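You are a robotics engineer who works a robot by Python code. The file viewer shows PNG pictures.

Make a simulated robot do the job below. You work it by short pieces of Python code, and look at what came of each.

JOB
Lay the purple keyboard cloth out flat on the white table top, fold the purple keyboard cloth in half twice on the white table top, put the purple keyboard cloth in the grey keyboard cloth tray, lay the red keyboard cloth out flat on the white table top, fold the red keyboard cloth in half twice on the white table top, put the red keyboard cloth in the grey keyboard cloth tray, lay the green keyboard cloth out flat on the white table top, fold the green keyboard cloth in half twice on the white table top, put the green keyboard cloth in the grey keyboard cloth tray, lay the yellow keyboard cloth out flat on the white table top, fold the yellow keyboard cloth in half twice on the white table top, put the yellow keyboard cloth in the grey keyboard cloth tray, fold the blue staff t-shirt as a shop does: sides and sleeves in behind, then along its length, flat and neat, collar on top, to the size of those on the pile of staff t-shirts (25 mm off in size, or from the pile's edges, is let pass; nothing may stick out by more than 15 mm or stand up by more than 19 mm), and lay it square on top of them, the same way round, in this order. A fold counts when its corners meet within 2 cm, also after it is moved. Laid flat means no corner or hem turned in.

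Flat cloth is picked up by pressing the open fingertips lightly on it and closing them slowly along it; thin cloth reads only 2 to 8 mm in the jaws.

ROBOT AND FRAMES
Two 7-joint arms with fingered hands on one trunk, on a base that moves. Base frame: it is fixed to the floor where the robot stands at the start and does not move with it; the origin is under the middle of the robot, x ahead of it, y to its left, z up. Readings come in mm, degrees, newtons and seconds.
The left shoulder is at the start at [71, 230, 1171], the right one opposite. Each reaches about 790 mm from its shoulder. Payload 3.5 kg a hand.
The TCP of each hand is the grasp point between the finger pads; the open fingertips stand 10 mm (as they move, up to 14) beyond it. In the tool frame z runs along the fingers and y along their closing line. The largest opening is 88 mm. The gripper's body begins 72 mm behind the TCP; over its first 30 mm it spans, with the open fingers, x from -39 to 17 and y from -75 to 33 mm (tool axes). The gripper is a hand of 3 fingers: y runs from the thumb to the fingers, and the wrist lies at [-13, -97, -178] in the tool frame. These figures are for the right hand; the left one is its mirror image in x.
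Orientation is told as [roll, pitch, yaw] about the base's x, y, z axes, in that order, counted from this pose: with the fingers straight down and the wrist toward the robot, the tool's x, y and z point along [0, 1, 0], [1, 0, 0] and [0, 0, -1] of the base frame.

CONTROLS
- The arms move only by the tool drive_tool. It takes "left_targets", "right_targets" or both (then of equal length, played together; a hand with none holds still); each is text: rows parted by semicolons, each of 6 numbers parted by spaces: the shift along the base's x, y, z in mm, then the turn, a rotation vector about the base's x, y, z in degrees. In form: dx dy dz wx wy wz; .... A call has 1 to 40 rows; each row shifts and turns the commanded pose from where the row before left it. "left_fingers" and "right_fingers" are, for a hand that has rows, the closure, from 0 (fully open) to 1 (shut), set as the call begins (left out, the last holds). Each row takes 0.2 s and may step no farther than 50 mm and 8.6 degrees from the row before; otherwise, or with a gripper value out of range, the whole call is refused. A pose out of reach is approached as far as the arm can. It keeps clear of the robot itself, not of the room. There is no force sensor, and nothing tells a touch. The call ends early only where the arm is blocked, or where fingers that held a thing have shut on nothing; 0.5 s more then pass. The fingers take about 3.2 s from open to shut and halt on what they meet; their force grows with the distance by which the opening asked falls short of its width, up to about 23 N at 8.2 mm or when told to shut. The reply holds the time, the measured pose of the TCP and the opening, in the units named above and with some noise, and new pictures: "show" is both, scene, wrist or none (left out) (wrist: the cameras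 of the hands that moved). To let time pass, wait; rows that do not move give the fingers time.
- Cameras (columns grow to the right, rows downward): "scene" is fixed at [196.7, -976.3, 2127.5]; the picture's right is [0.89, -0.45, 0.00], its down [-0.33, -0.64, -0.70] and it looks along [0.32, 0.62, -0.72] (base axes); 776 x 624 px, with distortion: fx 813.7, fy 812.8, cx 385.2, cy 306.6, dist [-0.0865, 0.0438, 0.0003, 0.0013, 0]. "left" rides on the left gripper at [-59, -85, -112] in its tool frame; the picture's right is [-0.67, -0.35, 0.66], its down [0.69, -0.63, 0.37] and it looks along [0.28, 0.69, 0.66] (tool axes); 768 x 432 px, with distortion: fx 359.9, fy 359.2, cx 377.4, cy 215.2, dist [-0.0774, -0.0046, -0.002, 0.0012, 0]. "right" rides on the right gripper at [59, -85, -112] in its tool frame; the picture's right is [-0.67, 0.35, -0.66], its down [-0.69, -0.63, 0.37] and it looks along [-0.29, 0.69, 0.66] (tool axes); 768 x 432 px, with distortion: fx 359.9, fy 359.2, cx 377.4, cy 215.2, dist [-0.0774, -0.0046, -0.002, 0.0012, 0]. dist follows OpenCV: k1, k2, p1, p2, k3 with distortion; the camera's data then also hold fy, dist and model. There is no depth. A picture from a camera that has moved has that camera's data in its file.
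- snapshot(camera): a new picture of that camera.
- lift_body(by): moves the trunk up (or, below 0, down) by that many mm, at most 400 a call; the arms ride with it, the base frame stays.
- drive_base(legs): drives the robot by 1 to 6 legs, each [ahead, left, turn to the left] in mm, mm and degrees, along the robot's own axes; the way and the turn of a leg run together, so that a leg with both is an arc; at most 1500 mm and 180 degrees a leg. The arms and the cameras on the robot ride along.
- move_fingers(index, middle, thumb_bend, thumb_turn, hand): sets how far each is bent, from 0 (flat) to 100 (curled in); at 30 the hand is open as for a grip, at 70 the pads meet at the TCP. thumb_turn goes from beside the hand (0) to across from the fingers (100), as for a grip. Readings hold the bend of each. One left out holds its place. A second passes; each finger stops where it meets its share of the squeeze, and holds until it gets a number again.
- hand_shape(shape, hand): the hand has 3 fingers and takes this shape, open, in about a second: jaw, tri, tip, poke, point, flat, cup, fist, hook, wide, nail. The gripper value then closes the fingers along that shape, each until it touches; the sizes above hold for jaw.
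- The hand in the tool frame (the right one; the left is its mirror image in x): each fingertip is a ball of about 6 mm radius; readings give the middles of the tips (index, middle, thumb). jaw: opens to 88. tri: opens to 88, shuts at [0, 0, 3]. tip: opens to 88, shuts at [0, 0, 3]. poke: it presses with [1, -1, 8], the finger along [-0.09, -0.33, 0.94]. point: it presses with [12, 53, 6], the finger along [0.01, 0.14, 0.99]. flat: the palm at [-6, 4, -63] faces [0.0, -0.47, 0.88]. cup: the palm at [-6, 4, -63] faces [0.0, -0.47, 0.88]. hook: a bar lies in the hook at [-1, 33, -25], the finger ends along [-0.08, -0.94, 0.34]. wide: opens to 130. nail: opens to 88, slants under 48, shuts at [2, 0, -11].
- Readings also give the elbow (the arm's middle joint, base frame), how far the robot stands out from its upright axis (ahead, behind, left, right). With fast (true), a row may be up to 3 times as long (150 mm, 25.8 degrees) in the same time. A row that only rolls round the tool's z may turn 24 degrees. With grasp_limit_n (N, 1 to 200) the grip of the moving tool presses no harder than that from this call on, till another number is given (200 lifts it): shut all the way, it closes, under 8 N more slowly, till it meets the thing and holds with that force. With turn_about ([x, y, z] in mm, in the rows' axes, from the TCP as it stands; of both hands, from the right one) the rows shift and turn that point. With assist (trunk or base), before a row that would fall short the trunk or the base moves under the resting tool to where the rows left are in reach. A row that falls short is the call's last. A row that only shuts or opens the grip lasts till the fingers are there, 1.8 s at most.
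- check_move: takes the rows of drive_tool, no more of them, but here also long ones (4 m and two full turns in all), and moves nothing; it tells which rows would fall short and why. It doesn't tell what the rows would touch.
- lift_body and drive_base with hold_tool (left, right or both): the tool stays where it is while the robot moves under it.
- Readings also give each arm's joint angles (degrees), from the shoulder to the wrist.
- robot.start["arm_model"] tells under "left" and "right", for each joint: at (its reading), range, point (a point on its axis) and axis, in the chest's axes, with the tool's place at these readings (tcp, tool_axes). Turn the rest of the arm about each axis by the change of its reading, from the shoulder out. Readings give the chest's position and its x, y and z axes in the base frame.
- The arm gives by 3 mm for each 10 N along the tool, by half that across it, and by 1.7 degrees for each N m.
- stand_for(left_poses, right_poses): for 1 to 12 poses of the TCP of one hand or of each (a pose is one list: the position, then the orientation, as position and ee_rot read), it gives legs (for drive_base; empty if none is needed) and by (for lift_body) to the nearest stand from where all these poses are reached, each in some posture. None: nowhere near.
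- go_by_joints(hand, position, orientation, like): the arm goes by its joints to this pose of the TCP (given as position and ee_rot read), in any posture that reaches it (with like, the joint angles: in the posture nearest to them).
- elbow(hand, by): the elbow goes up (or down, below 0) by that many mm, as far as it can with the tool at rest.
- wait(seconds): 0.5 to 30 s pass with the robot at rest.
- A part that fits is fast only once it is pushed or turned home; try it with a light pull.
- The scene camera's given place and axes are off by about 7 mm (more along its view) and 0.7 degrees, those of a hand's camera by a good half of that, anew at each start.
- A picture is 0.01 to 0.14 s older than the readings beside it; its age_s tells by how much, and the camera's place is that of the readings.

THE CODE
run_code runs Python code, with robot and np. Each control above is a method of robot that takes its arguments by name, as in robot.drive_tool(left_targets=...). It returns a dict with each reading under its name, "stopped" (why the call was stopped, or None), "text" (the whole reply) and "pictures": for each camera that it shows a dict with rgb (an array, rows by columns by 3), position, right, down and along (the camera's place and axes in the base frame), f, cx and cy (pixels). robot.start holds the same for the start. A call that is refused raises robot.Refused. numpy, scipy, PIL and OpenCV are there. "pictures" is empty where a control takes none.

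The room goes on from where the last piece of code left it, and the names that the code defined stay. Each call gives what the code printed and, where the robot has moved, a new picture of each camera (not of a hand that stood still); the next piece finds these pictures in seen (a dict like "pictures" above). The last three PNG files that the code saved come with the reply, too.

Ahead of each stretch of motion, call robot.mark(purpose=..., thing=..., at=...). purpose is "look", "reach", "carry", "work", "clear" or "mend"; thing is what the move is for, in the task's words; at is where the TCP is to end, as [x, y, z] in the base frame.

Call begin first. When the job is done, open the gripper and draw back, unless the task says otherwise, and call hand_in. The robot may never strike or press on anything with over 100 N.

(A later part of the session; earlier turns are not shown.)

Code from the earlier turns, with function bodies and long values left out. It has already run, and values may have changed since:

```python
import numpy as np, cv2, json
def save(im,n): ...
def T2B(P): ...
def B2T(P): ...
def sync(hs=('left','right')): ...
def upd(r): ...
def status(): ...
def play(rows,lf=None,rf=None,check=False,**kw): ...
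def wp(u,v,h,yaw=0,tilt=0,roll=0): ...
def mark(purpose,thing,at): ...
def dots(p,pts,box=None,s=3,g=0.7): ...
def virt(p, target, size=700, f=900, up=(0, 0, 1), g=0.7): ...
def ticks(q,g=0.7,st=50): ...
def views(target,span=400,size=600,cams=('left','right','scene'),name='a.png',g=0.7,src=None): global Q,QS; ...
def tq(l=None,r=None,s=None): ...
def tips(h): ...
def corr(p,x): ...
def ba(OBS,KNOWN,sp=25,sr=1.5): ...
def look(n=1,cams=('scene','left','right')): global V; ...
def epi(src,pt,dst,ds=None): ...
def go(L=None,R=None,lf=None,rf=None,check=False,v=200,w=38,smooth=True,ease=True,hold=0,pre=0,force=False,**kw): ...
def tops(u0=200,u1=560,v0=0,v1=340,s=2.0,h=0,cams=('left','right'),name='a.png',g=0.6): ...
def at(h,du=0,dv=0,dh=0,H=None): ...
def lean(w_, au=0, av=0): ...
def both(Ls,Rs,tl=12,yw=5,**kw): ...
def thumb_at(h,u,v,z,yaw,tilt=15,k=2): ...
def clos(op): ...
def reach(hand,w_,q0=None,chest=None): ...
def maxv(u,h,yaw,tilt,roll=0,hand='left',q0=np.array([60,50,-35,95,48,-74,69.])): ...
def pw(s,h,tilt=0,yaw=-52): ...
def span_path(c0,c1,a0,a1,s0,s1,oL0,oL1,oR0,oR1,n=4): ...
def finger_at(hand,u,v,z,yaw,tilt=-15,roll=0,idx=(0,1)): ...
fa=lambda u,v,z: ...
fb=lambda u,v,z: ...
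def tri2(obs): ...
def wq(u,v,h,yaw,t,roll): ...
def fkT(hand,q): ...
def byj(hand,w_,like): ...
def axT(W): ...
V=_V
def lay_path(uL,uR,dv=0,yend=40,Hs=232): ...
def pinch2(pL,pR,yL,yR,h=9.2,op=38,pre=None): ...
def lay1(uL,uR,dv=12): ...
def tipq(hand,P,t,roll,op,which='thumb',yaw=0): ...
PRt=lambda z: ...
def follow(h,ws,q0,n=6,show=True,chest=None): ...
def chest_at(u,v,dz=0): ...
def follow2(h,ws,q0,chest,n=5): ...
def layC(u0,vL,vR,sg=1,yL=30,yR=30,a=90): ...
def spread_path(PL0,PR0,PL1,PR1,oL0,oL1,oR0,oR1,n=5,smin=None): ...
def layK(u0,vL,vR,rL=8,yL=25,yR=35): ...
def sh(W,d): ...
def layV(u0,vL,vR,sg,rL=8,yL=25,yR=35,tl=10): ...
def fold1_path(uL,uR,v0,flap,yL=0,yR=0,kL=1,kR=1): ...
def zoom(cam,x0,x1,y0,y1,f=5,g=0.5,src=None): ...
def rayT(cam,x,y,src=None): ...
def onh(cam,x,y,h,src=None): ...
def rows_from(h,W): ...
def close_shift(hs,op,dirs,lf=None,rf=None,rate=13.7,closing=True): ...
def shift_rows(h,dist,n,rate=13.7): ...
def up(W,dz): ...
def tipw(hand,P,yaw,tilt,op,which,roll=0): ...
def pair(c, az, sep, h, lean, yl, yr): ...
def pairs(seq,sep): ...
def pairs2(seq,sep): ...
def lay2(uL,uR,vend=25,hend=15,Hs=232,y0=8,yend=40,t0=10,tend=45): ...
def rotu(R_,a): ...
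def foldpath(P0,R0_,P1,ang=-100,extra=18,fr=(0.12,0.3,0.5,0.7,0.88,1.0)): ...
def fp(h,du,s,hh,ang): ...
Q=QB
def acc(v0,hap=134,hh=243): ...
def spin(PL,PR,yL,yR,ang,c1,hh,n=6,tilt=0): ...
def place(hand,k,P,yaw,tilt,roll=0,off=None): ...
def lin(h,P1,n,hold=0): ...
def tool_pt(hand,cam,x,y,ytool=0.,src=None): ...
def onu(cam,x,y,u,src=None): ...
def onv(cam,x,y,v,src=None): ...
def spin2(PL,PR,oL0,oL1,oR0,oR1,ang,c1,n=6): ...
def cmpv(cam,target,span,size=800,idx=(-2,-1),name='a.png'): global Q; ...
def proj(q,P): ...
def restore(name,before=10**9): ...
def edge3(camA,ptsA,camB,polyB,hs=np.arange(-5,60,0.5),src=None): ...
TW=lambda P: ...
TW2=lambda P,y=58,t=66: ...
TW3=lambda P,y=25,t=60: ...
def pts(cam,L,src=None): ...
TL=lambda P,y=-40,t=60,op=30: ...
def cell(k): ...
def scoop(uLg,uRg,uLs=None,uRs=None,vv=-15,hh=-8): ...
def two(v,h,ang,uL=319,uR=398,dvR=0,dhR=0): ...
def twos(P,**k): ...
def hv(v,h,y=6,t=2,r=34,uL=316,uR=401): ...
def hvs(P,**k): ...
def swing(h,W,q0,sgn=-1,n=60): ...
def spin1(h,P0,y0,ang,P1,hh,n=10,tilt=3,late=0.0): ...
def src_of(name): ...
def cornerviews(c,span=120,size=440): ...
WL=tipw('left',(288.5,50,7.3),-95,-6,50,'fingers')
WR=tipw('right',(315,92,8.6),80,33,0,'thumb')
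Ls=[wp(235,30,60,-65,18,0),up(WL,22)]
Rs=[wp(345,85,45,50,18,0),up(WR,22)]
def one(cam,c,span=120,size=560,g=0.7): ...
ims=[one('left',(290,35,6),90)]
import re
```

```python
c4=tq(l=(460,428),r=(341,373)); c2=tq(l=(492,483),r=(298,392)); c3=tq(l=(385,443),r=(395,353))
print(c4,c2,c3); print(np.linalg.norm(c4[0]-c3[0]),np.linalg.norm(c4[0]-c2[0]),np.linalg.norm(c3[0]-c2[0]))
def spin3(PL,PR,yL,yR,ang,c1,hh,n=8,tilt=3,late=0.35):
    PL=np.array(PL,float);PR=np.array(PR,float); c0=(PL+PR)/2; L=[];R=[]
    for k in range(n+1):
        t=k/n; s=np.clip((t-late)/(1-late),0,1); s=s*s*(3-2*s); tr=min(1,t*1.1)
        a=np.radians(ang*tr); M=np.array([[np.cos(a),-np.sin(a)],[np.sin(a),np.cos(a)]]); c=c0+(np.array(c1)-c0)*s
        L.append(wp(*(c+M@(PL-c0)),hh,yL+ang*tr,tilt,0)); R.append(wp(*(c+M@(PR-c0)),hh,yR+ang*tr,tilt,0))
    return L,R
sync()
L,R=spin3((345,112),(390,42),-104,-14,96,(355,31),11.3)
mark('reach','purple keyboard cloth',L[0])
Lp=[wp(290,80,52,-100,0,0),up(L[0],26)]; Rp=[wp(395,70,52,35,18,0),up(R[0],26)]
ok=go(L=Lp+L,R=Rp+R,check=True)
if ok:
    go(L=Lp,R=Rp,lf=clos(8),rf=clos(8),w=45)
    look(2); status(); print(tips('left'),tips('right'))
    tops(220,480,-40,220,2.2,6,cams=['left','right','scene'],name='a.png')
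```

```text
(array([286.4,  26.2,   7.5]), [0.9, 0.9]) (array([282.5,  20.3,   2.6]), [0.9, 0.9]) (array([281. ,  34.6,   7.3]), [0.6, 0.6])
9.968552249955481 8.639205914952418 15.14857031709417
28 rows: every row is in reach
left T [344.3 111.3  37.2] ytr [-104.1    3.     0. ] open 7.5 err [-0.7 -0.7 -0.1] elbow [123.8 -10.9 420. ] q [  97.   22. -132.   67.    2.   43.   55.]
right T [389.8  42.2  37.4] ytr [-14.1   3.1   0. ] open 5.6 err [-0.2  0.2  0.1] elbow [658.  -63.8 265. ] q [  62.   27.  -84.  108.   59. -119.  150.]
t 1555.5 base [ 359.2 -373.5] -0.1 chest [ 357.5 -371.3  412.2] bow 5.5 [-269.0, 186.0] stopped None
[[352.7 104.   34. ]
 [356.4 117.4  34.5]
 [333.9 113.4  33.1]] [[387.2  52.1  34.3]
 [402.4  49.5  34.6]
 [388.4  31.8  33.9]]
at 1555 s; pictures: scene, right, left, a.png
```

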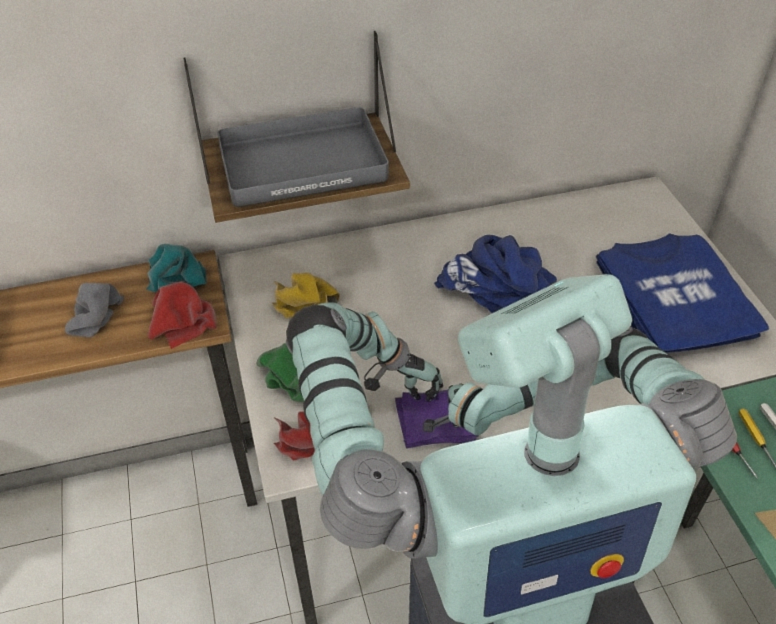

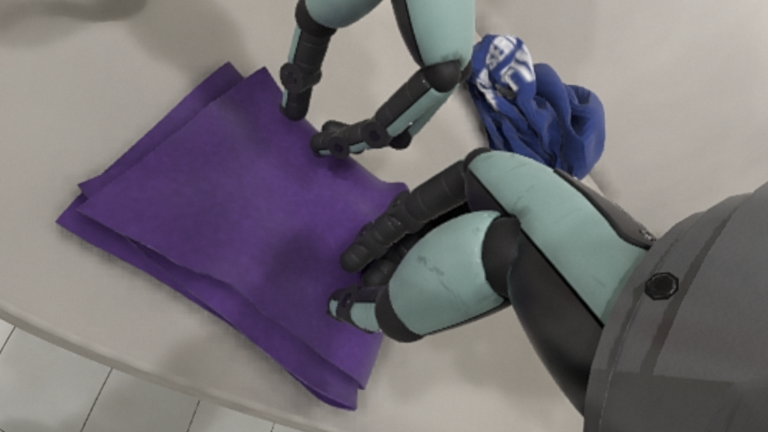

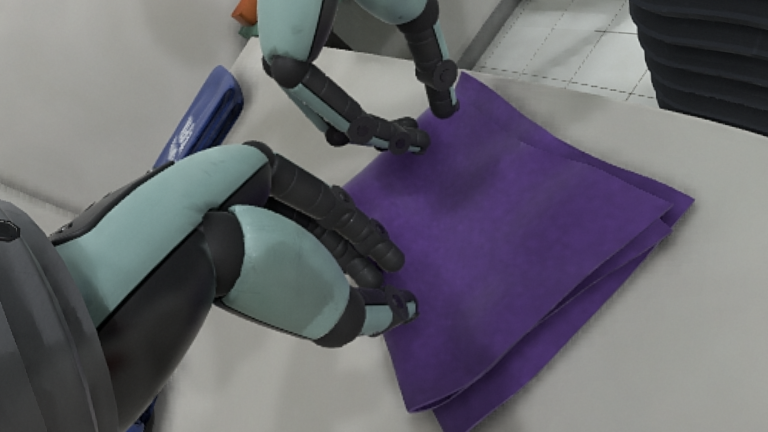

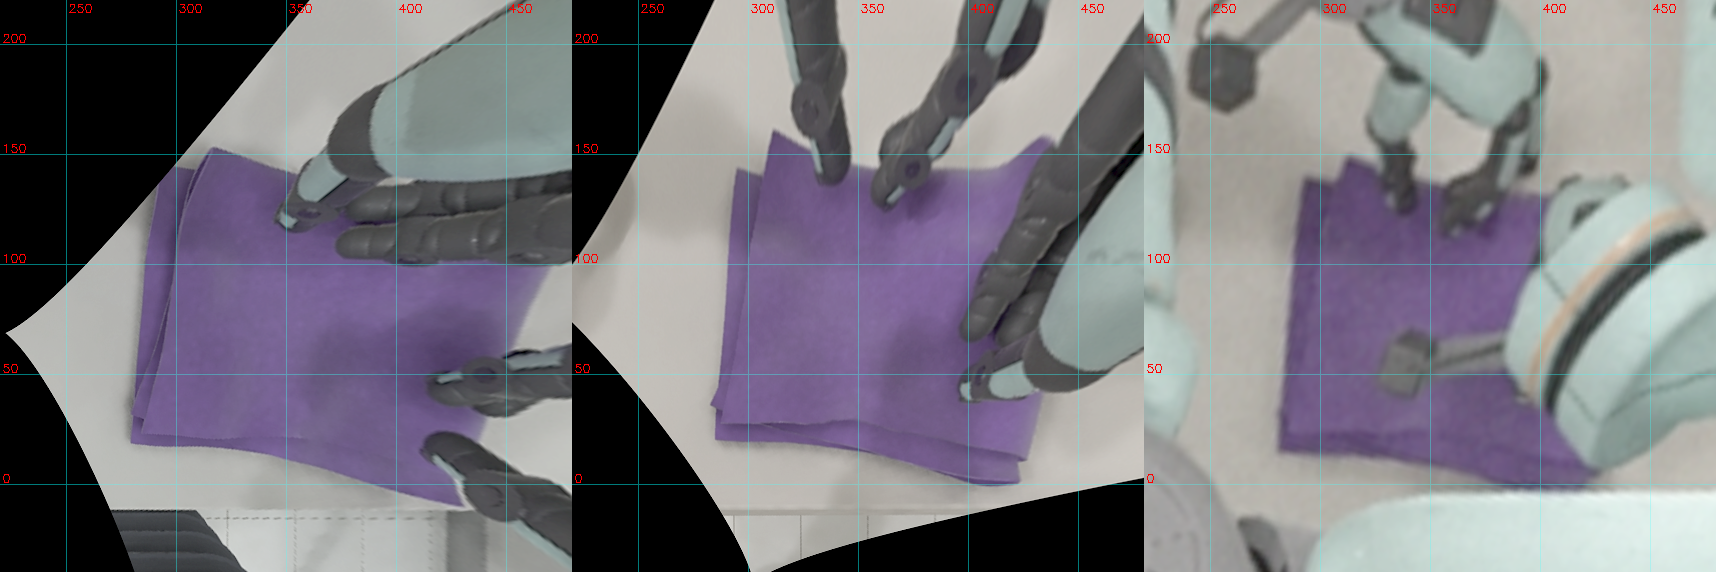

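```python
sync()
L,R=spin3((343,112),(382,44),-104,-14,96,(355,26),11.3)
# predicted corners
c0=np.array([362.5,78]); a=np.radians(96); M=np.array([[np.cos(a),-np.sin(a)],[np.sin(a),np.cos(a)]])
for p in [(282.5,20.3),(281,34.6),(295,141),(308,147)]: print(p,(np.array([355,26])+M@(np.array(p)-c0)).round(0))
mark('carry','purple keyboard cloth',L[-1])
go(L=[up(L[0],8),L[0]],R=[up(R[0],8),R[0]],v=45,hold=1)
print(tips('left')[:,2],tips('right')[:,2])
go(L=L[1:],R=R[1:],v=90,w=32)
print(tips('left'),tips('right'))
go(L=[up(L[-1],8),up(L[-1],28)],R=[up(R[-1],8),up(R[-1],28)],v=60)
mark('reach','purple keyboard cloth',(275,-24,30))
go(L=[wp(290,-5,48,-25,32,0),wp(268,-24,34,-40,55,0)],R=[wp(420,10,48,60,32,0),wp(445,-24,34,40,55,0)],lf=clos(50),rf=clos(50))
look(3); status()
tops(230,490,-80,160,2.2,3,cams=['left','right','scene'],name='a.png')
views((357,-35,0),200,800,cams=('left','right'),name='c.png')
```

```text
(282.5, 20.3) [421. -48.]
(281, 34.6) [407. -51.]
(295, 141) [299. -48.]
(308, 147) [292. -35.]
[ 9.9 10.4  9.1] [10.6 11.  10.7]
[[329.3   8.6   9.3]
 [315.7  12.5   9.2]
 [322.   -4.6  10.8]] [[377.2  45.   10.4]
 [379.6  60.6  10.8]
 [397.6  46.9  10.8]]
left T [268.1 -23.2  33.4] ytr [-40.1  55.2  -0. ] open 48.5 err [ 0.1  0.8 -0.6] elbow [ -61.3 -127.2  268. ] q [  52.   48. -118.  109.  -55.  -89.  161.]
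right T [445.1 -24.3  34.4] ytr [40.2 54.9 -0. ] open 49.5 err [ 0.1 -0.3  0.4] elbow [ 713.7 -413.8  142. ] q [-14.  26. -28. 108. -32.  20.  34.]
t 1566.0 base [ 359.2 -373.5] -0.1 chest [ 357.4 -374.2  413.4] bow 5.4 [-269.0, 186.0] stopped None
at 1566 s; pictures: scene, right, left, a.png, c.png
```

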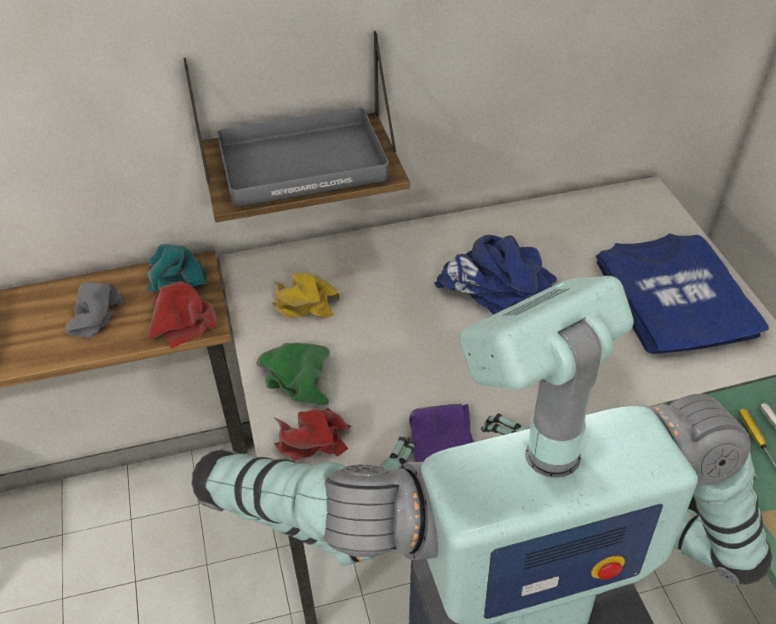

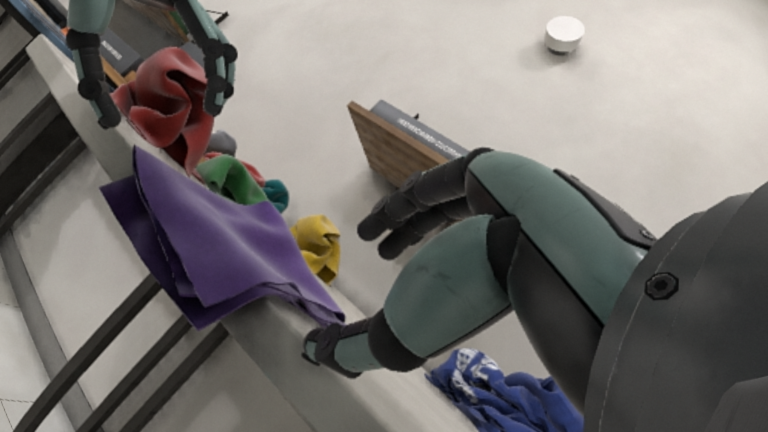

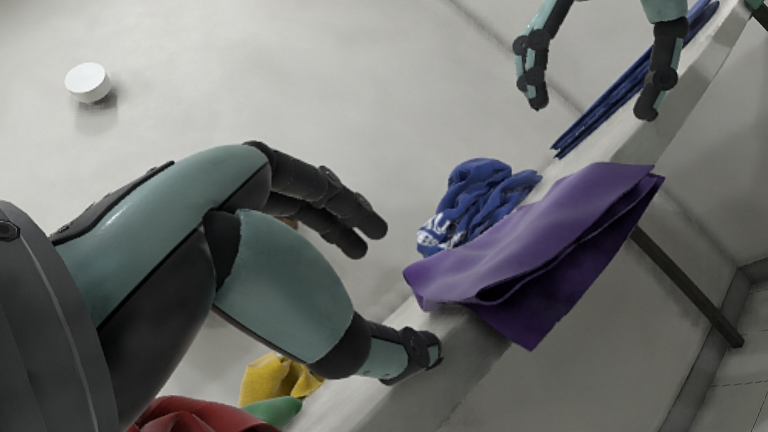

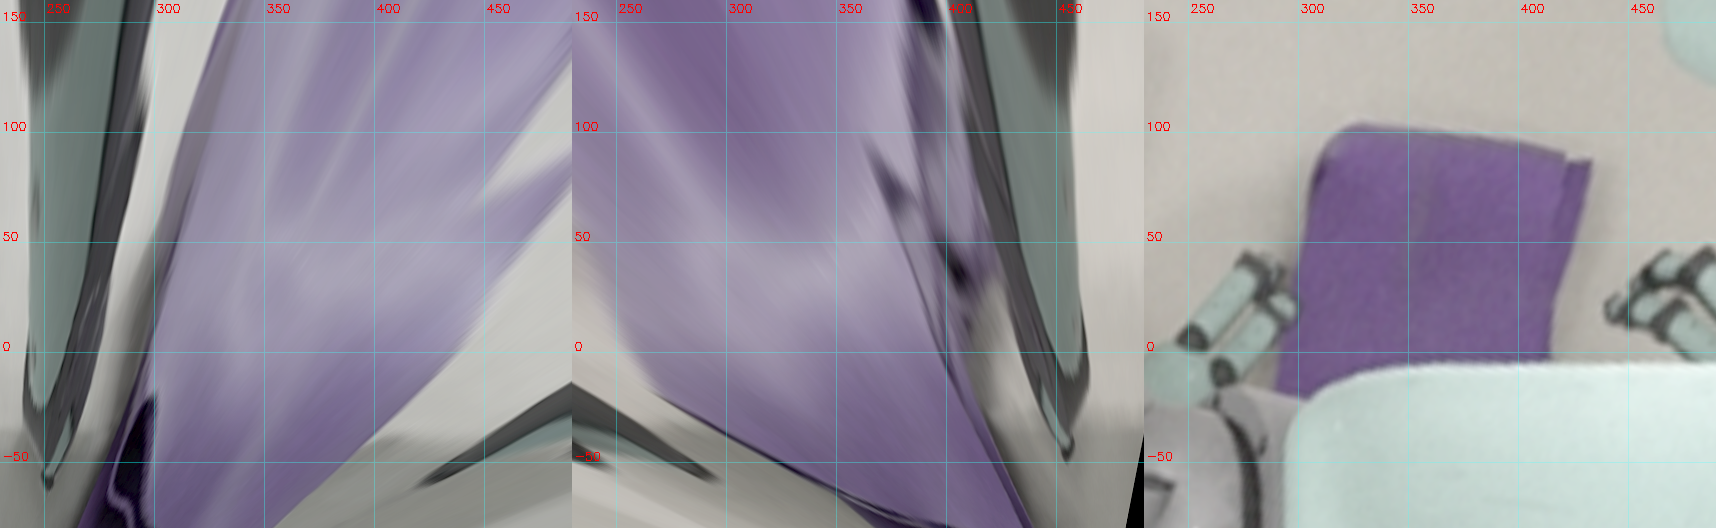

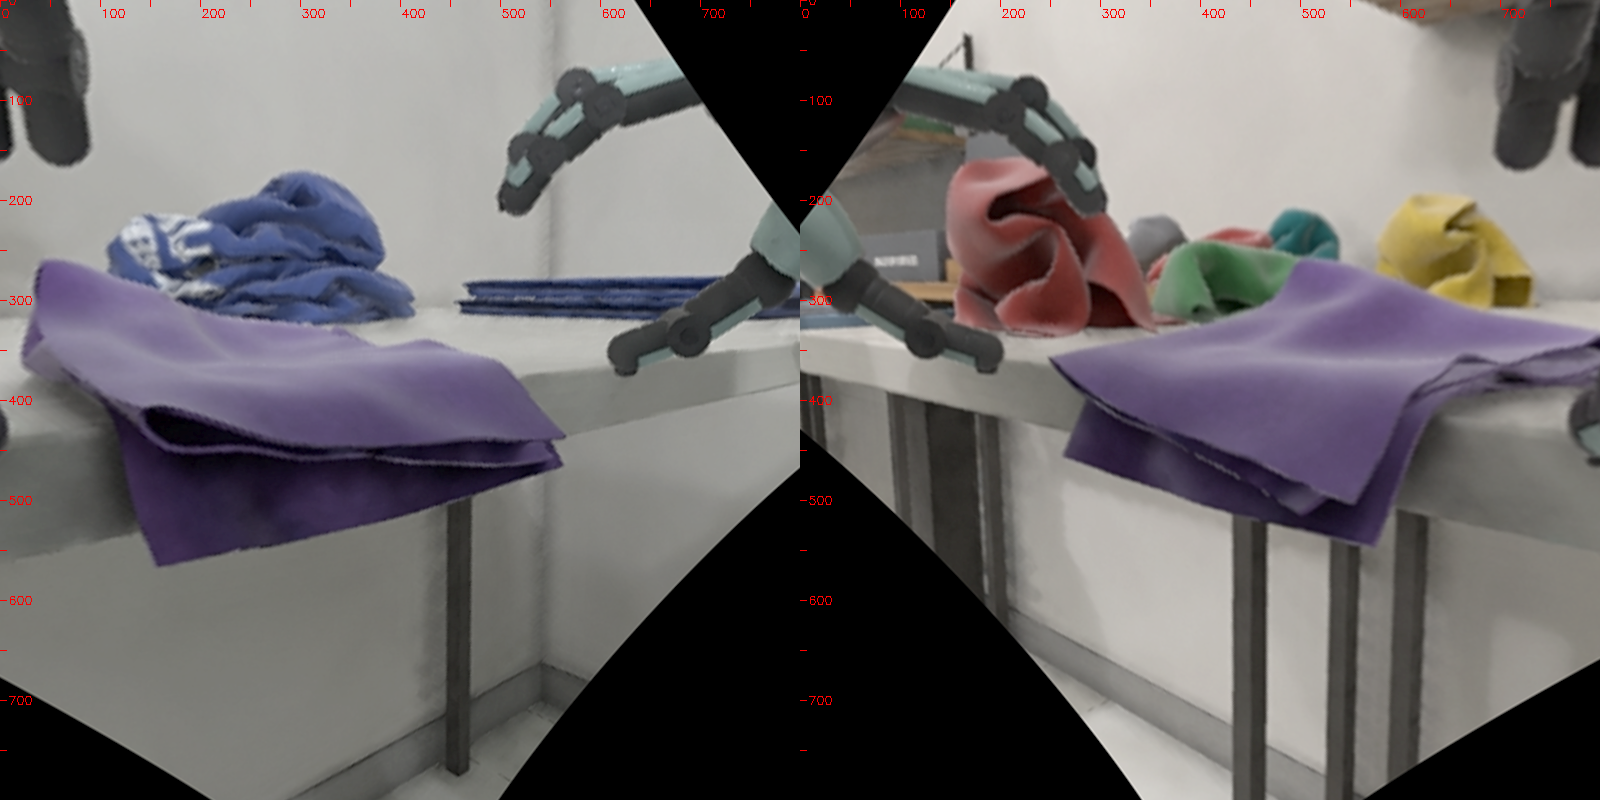

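```python
P={}
for n,l,r in [('lowcrease',(157,565),(265,457)),('topcrease',(142,412),(251,358)),('low',(562,465),(574,545)),('L4',(565,437),(556,502)),('L3',(548,462),(503,513))]:
    P[n]=tq(l=l,r=r); print(n,P[n])
uLg=P['lowcrease'][0][0]+21; uRg=P['low'][0][0]-26
print(uLg,uRg)
r=robot.elbow(hand='left',by=-130); upd(r); sync(); status()
mark('reach','purple keyboard cloth',(uLg,-23,5))
Lb=[wp(262,-24,10,-40,60,0),wp(264,-16,-12,-40,60,0)]; Rb=[wp(452,-24,10,40,60,0),wp(450,-16,-10,40,60,0)]
Li=[wp(uLg+7,-16,-12,-40,60,0)]; Ri=[wp(uRg-7,-16,-10,40,60,0)]
if go(L=Lb+Li,R=Rb+Ri,check=True):
    go(L=Lb+Li,R=Rb+Ri,v=70,hold=1)
    look(3); print(tips('left'),tips('right'))
    views((357,-30,-5),200,800,cams=('left','right'),name='c.png')
```

```text
lowcrease (array([292.4, -30.9, -26.9]), [0.7, 0.7])
topcrease (array([289.8, -33.1,   4.7]), [0.5, 0.5])
low (array([413.9, -44.5, -22.6]), [1.5, 1.5])
L4 (array([411.3, -47.2, -13.7]), [1.3, 1.3])
L3 (array([399.9, -49.2, -18.4]), [1.8, 1.8])
313.37703841379414 387.8887006886013
left T [268.3 -24.2  33.5] ytr [-39.8  55.   -0.2] open 48.5 err [0. 0. 0.] elbow [ -53.4 -365.6  163. ] q [  -5.   38.  -43.  108. -139.  -22.  170.]
right T [445.1 -25.   34.8] ytr [40.3 55.   0. ] open 49.5 err [0. 0. 0.] elbow [ 713.7 -413.8  142. ] q [-14.  25. -28. 108. -32.  20.  34.]
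t 1567.8 base [ 359.1 -373.6] -0.1 chest [ 357.6 -375.4  413.6] bow 5.3 [-269.0, 186.0] stopped None
4 rows: every row is in reach
[[335.9  -4.6  13.7]
 [324.9   4.   13.8]
 [310.6 -26.4 -39.8]] [[365.9  -4.   13. ]
 [377.7   5.5  14.3]
 [389.8 -25.  -39.5]]
at 1571 s; pictures: scene, right, left, c.png
```

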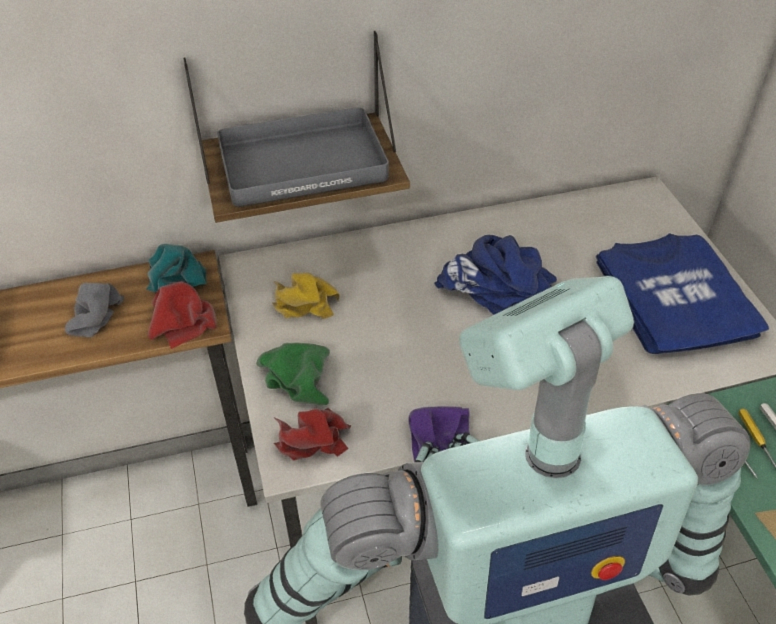

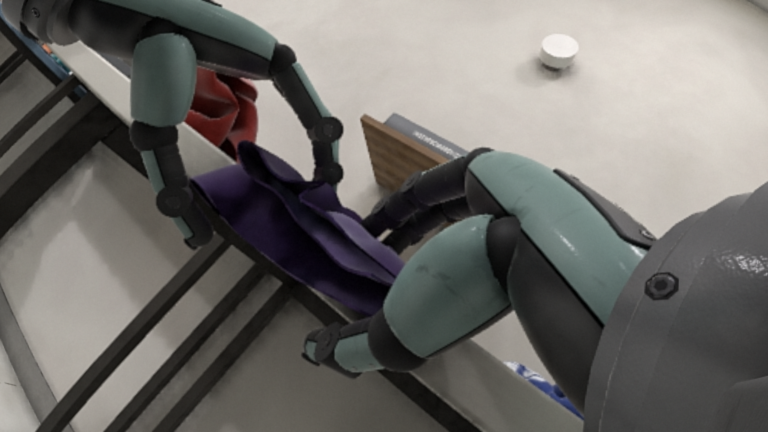

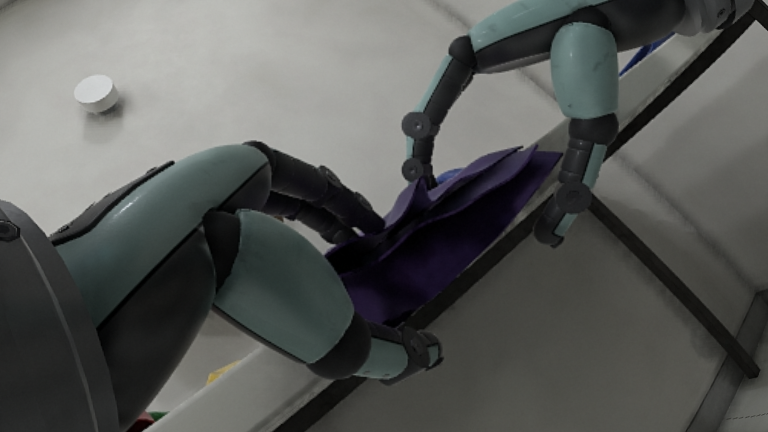

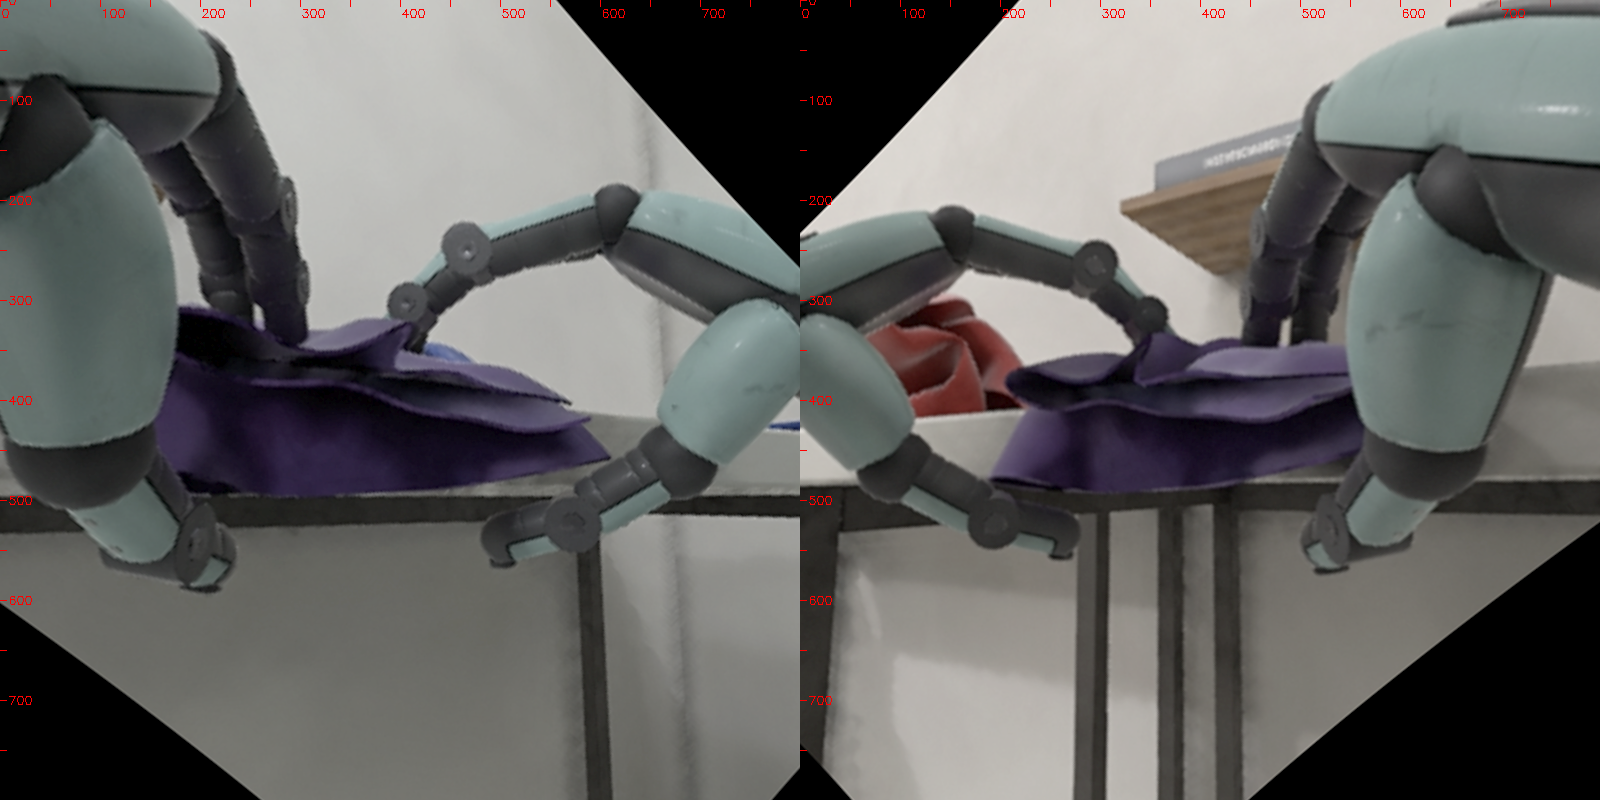

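```python
for n,c,x,y,v in [('L4','left',570,402,-47),('L3','left',588,420,-49),('low','left',610,457,-44.5),('topcr','right',205,378,-33),('lowcr','right',190,482,-31)]:
    print(n,onv(c,x,y,v,Q).round(1))
print(tq(l=(408,322),r=(350,335)))
mark('mend','purple keyboard cloth',(314,-16,-12))
go(L=at('left',-7,0,0),R=at('right',7,0,0),v=25,hold=1)
look(3); status()
views((357,-30,-5),200,800,cams=('left','right'),name='c.png')
tops(230,490,-80,160,2.2,3,cams=['scene'],name='a.png')
```

```text
L4 [398.6 -47.   -4.5]
L3 [402.8 -49.   -9.1]
low [415.8 -44.5 -18.1]
topcr [292.7 -33.    5.5]
lowcr [286.4 -31.  -25.2]
(array([350.7, -43.7,  10.2]), [0.8, 0.8])
left T [313.3 -15.7 -11.8] ytr [-39.9  59.8  -0.1] open 48.7 err [-0.1  0.3  0.2] elbow [ -28.6 -298.2  149. ] q [   9.   34.  -62.   91. -117.  -45.  164.]
right T [388.5 -14.7 -11.4] ytr [39.9 59.9 -0. ] open 49.5 err [ 0.6  1.3 -1.4] elbow [ 640.6 -396.4  118. ] q [-11.  11. -28.  89. -35.  35.  18.]
t 1571.8 base [ 359.2 -373.5] -0.1 chest [ 357.2 -374.8  413.7] bow 5.3 [-269.0, 186.0] stopped None
at 1572 s; pictures: scene, right, left, c.png, a.png
```

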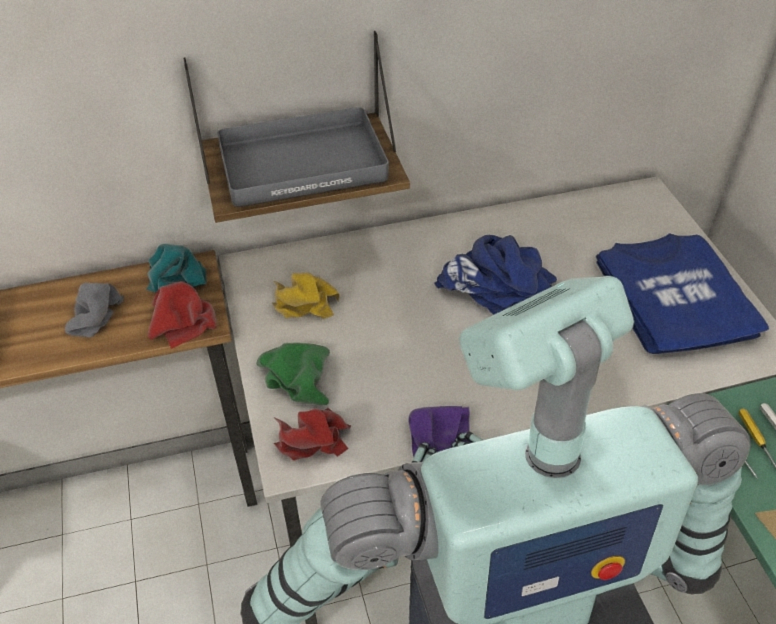

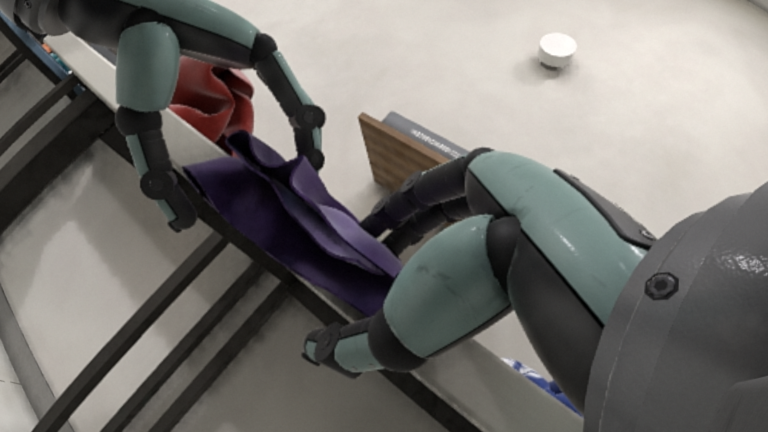

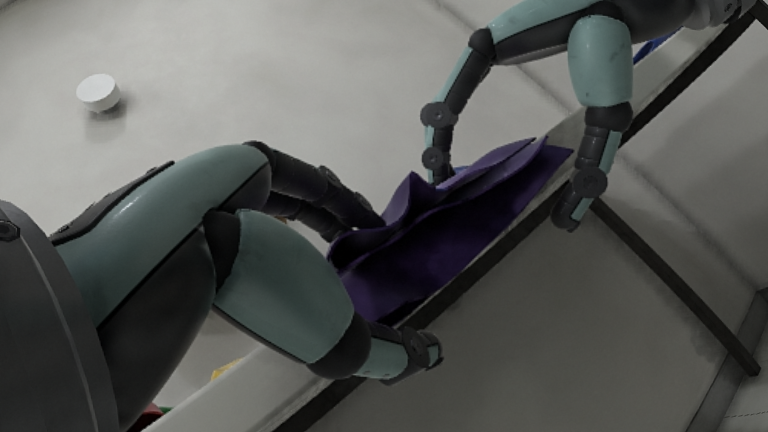

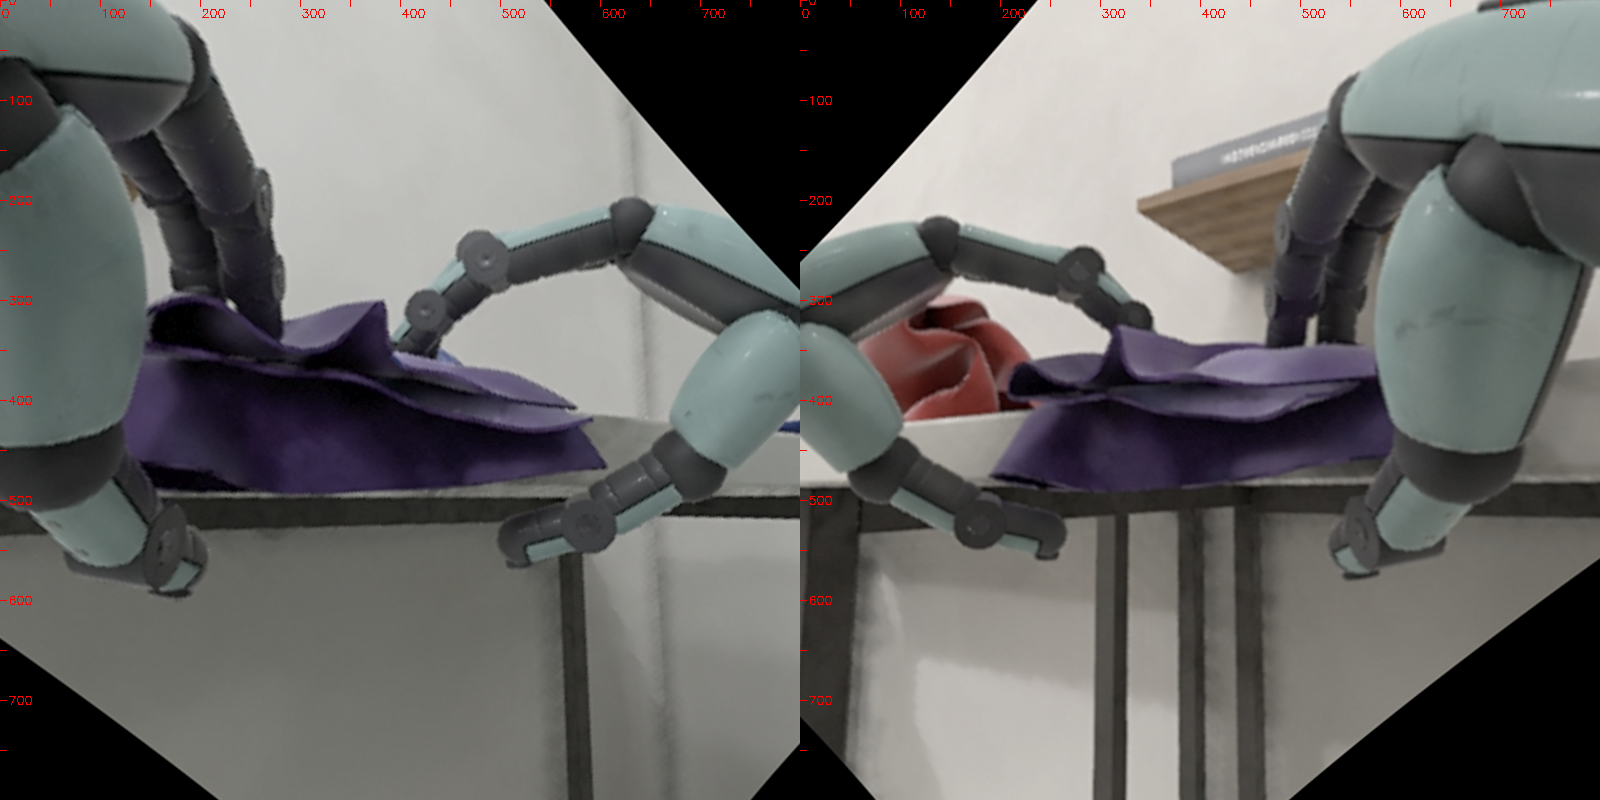

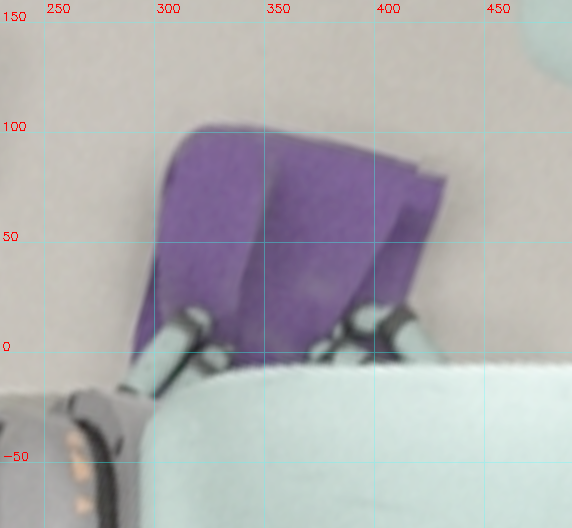

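```python
print(tips('left'),tips('right'))
zl=tips('left')[:2,2].min(); zr=tips('right')[0,2]
go(L=at('left',0,0,8.3-zl),R=at('right',-2,0,8.9-zr),v=20,hold=1)
print(tips('left'),tips('right'))
ims=[]
for d in (8,6):
    go(R=at('right',d,0,0),v=20,hold=1)
    look(3); ims.append(np.vstack([one('left',(357,-30,-5),170,560)[100:460],one('right',(357,-30,-5),170,560)[100:460],one('scene',(357,40,3),170,560)[100:460]]))
save(np.hstack(ims),'a.png'); print(tips('right'))
```

```text
[[329.1  -4.7  13.3]
 [318.1   3.9  13.4]
 [303.8 -26.5 -40.2]] [[372.7  -3.6  12.5]
 [384.6   5.9  13.8]
 [396.7 -24.6 -40. ]]
[[329.5  -4.7   9. ]
 [318.4   3.9   9.2]
 [304.2 -26.5 -44.5]] [[369.8  -4.4  10.5]
 [382.1   5.2  10.6]
 [394.2 -25.3 -43.2]]
[[384.7  -3.5  11. ]
 [396.5   5.2  10.6]
 [409.1 -26.  -43.6]]
at 1575 s; pictures: scene, right, left, a.png
```

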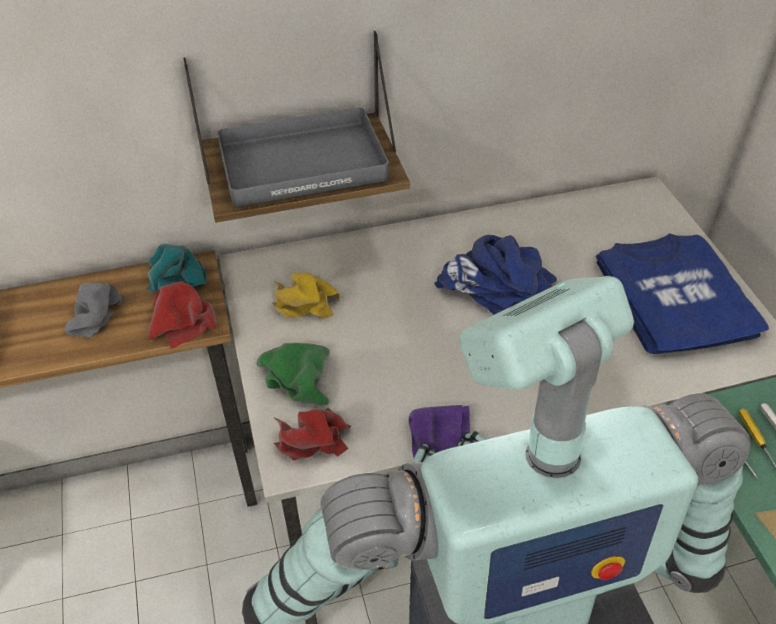

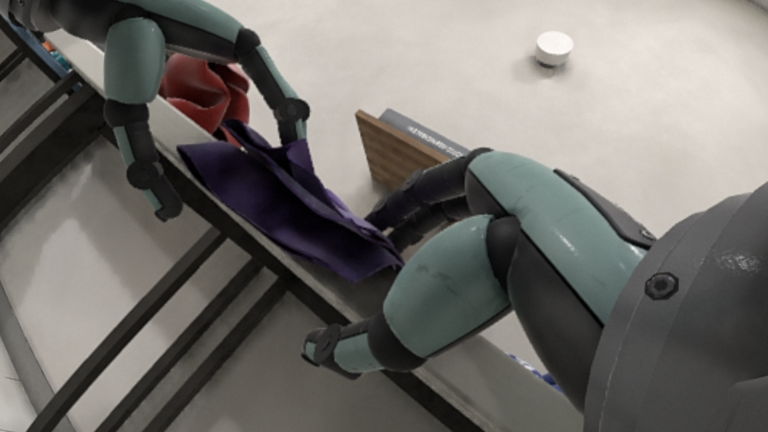

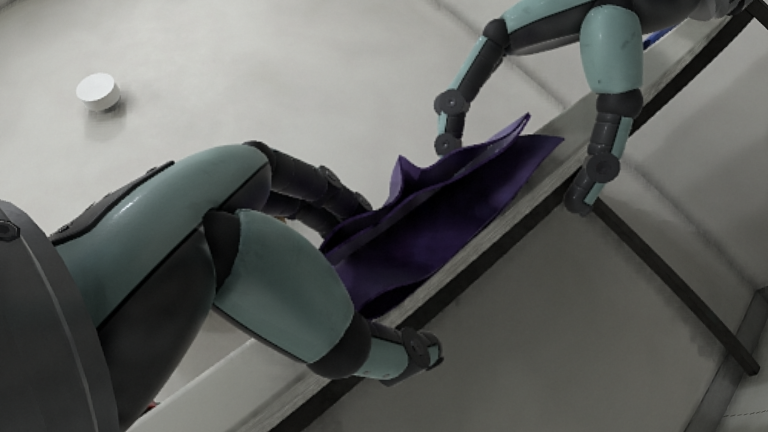

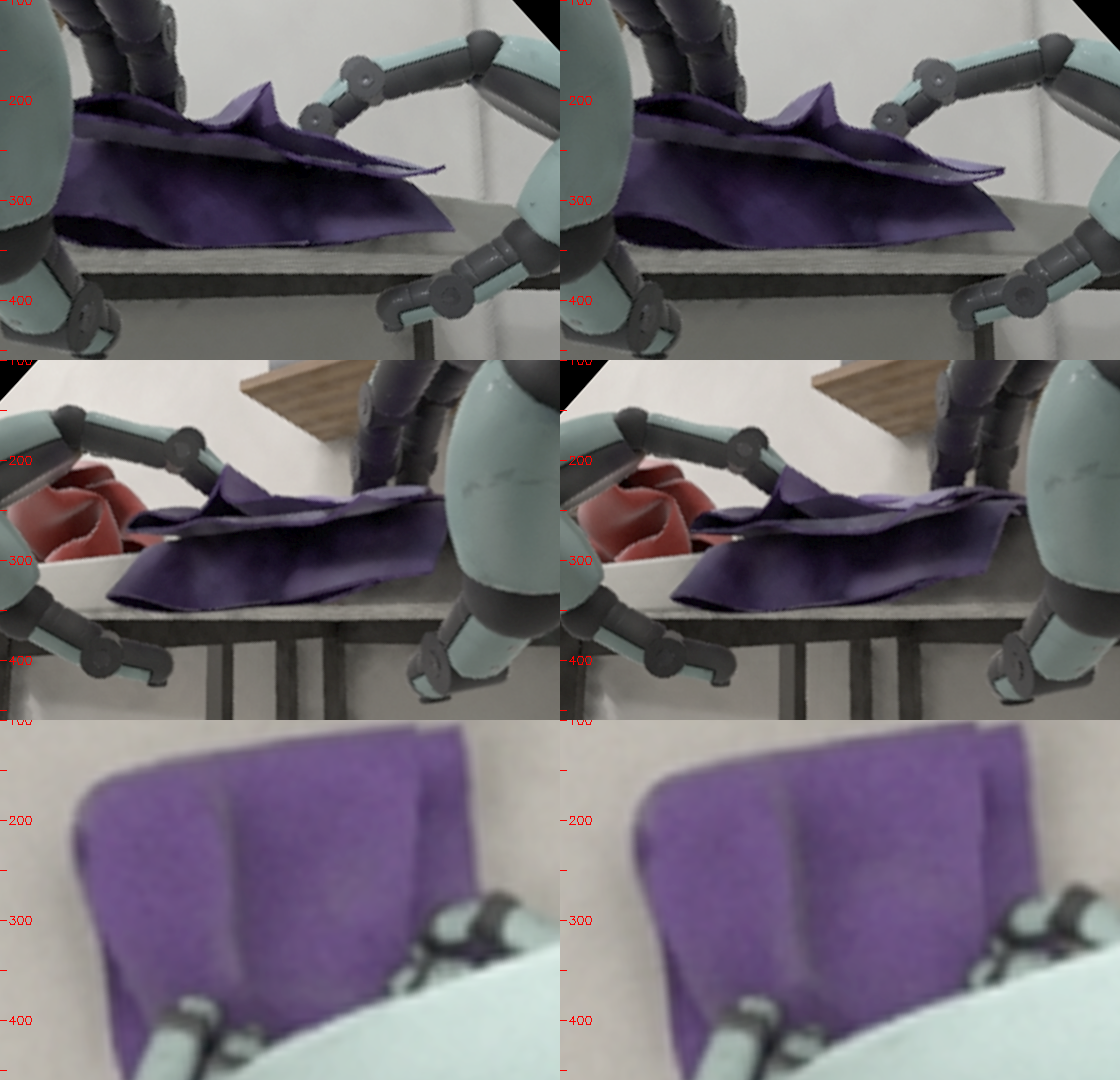

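```python
go(R=[at('right',0,0,8),at('right',-8,0,10),at('right',-21,0,8)],v=50)
go(R=at('right',-21+21,0,-8.6),v=25,hold=1)
go(R=at('right',10,0,0),v=20,hold=1)
look(2); im0=np.vstack([one('left',(357,-30,-5),170,560)[100:460],one('right',(357,-30,-5),170,560)[100:460],one('scene',(357,40,3),170,560)[100:460]])
sync(); print(tips('right'))
mark('reach','purple keyboard cloth',(313,-22,9))
go(L=[at('left',0,0,9),wp(318,-15,-5,-40,60,0)],R=[at('right',0,0,9),wp(381,-15,-5,40,60,0)],v=40)
play({'left':lin('left',(313,-22,9),7,5),'right':lin('right',(386,-23,9),7,5)},1.0,1.0)
look(3); status()
im1=np.vstack([one('left',(357,-30,0),170,560)[100:460],one('right',(357,-30,0),170,560)[100:460],one('scene',(357,40,3),170,560)[100:460]])
save(np.hstack([im0,im1]),'a.png')
```

```text
[[373.5  -3.5   9. ]
 [385.5   5.6   9.9]
 [398.2 -25.5 -44.3]]
left T [312.6 -21.8  10.2] ytr [-40.1  60.5   0.3] open 0.0 err [-0.4  0.2  1.2] elbow [ -38.4 -305.3  153.1] q [   7.   36.  -61.   97. -115.  -42.  160.]
right T [385.7 -23.4  10.8] ytr [39.9 60.2  0. ] open 0.0 err [-0.3 -0.4  1.8] elbow [ 648.1 -408.1  122. ] q [-13.  12. -30.  96. -34.  30.  20.]
t 1582.9 base [ 359.2 -373.5] -0.1 chest [ 357.2 -375.5  413.8] bow 5.3 [-269.0, 186.0] stopped None
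at 1583 s; pictures: scene, right, left, a.png
```

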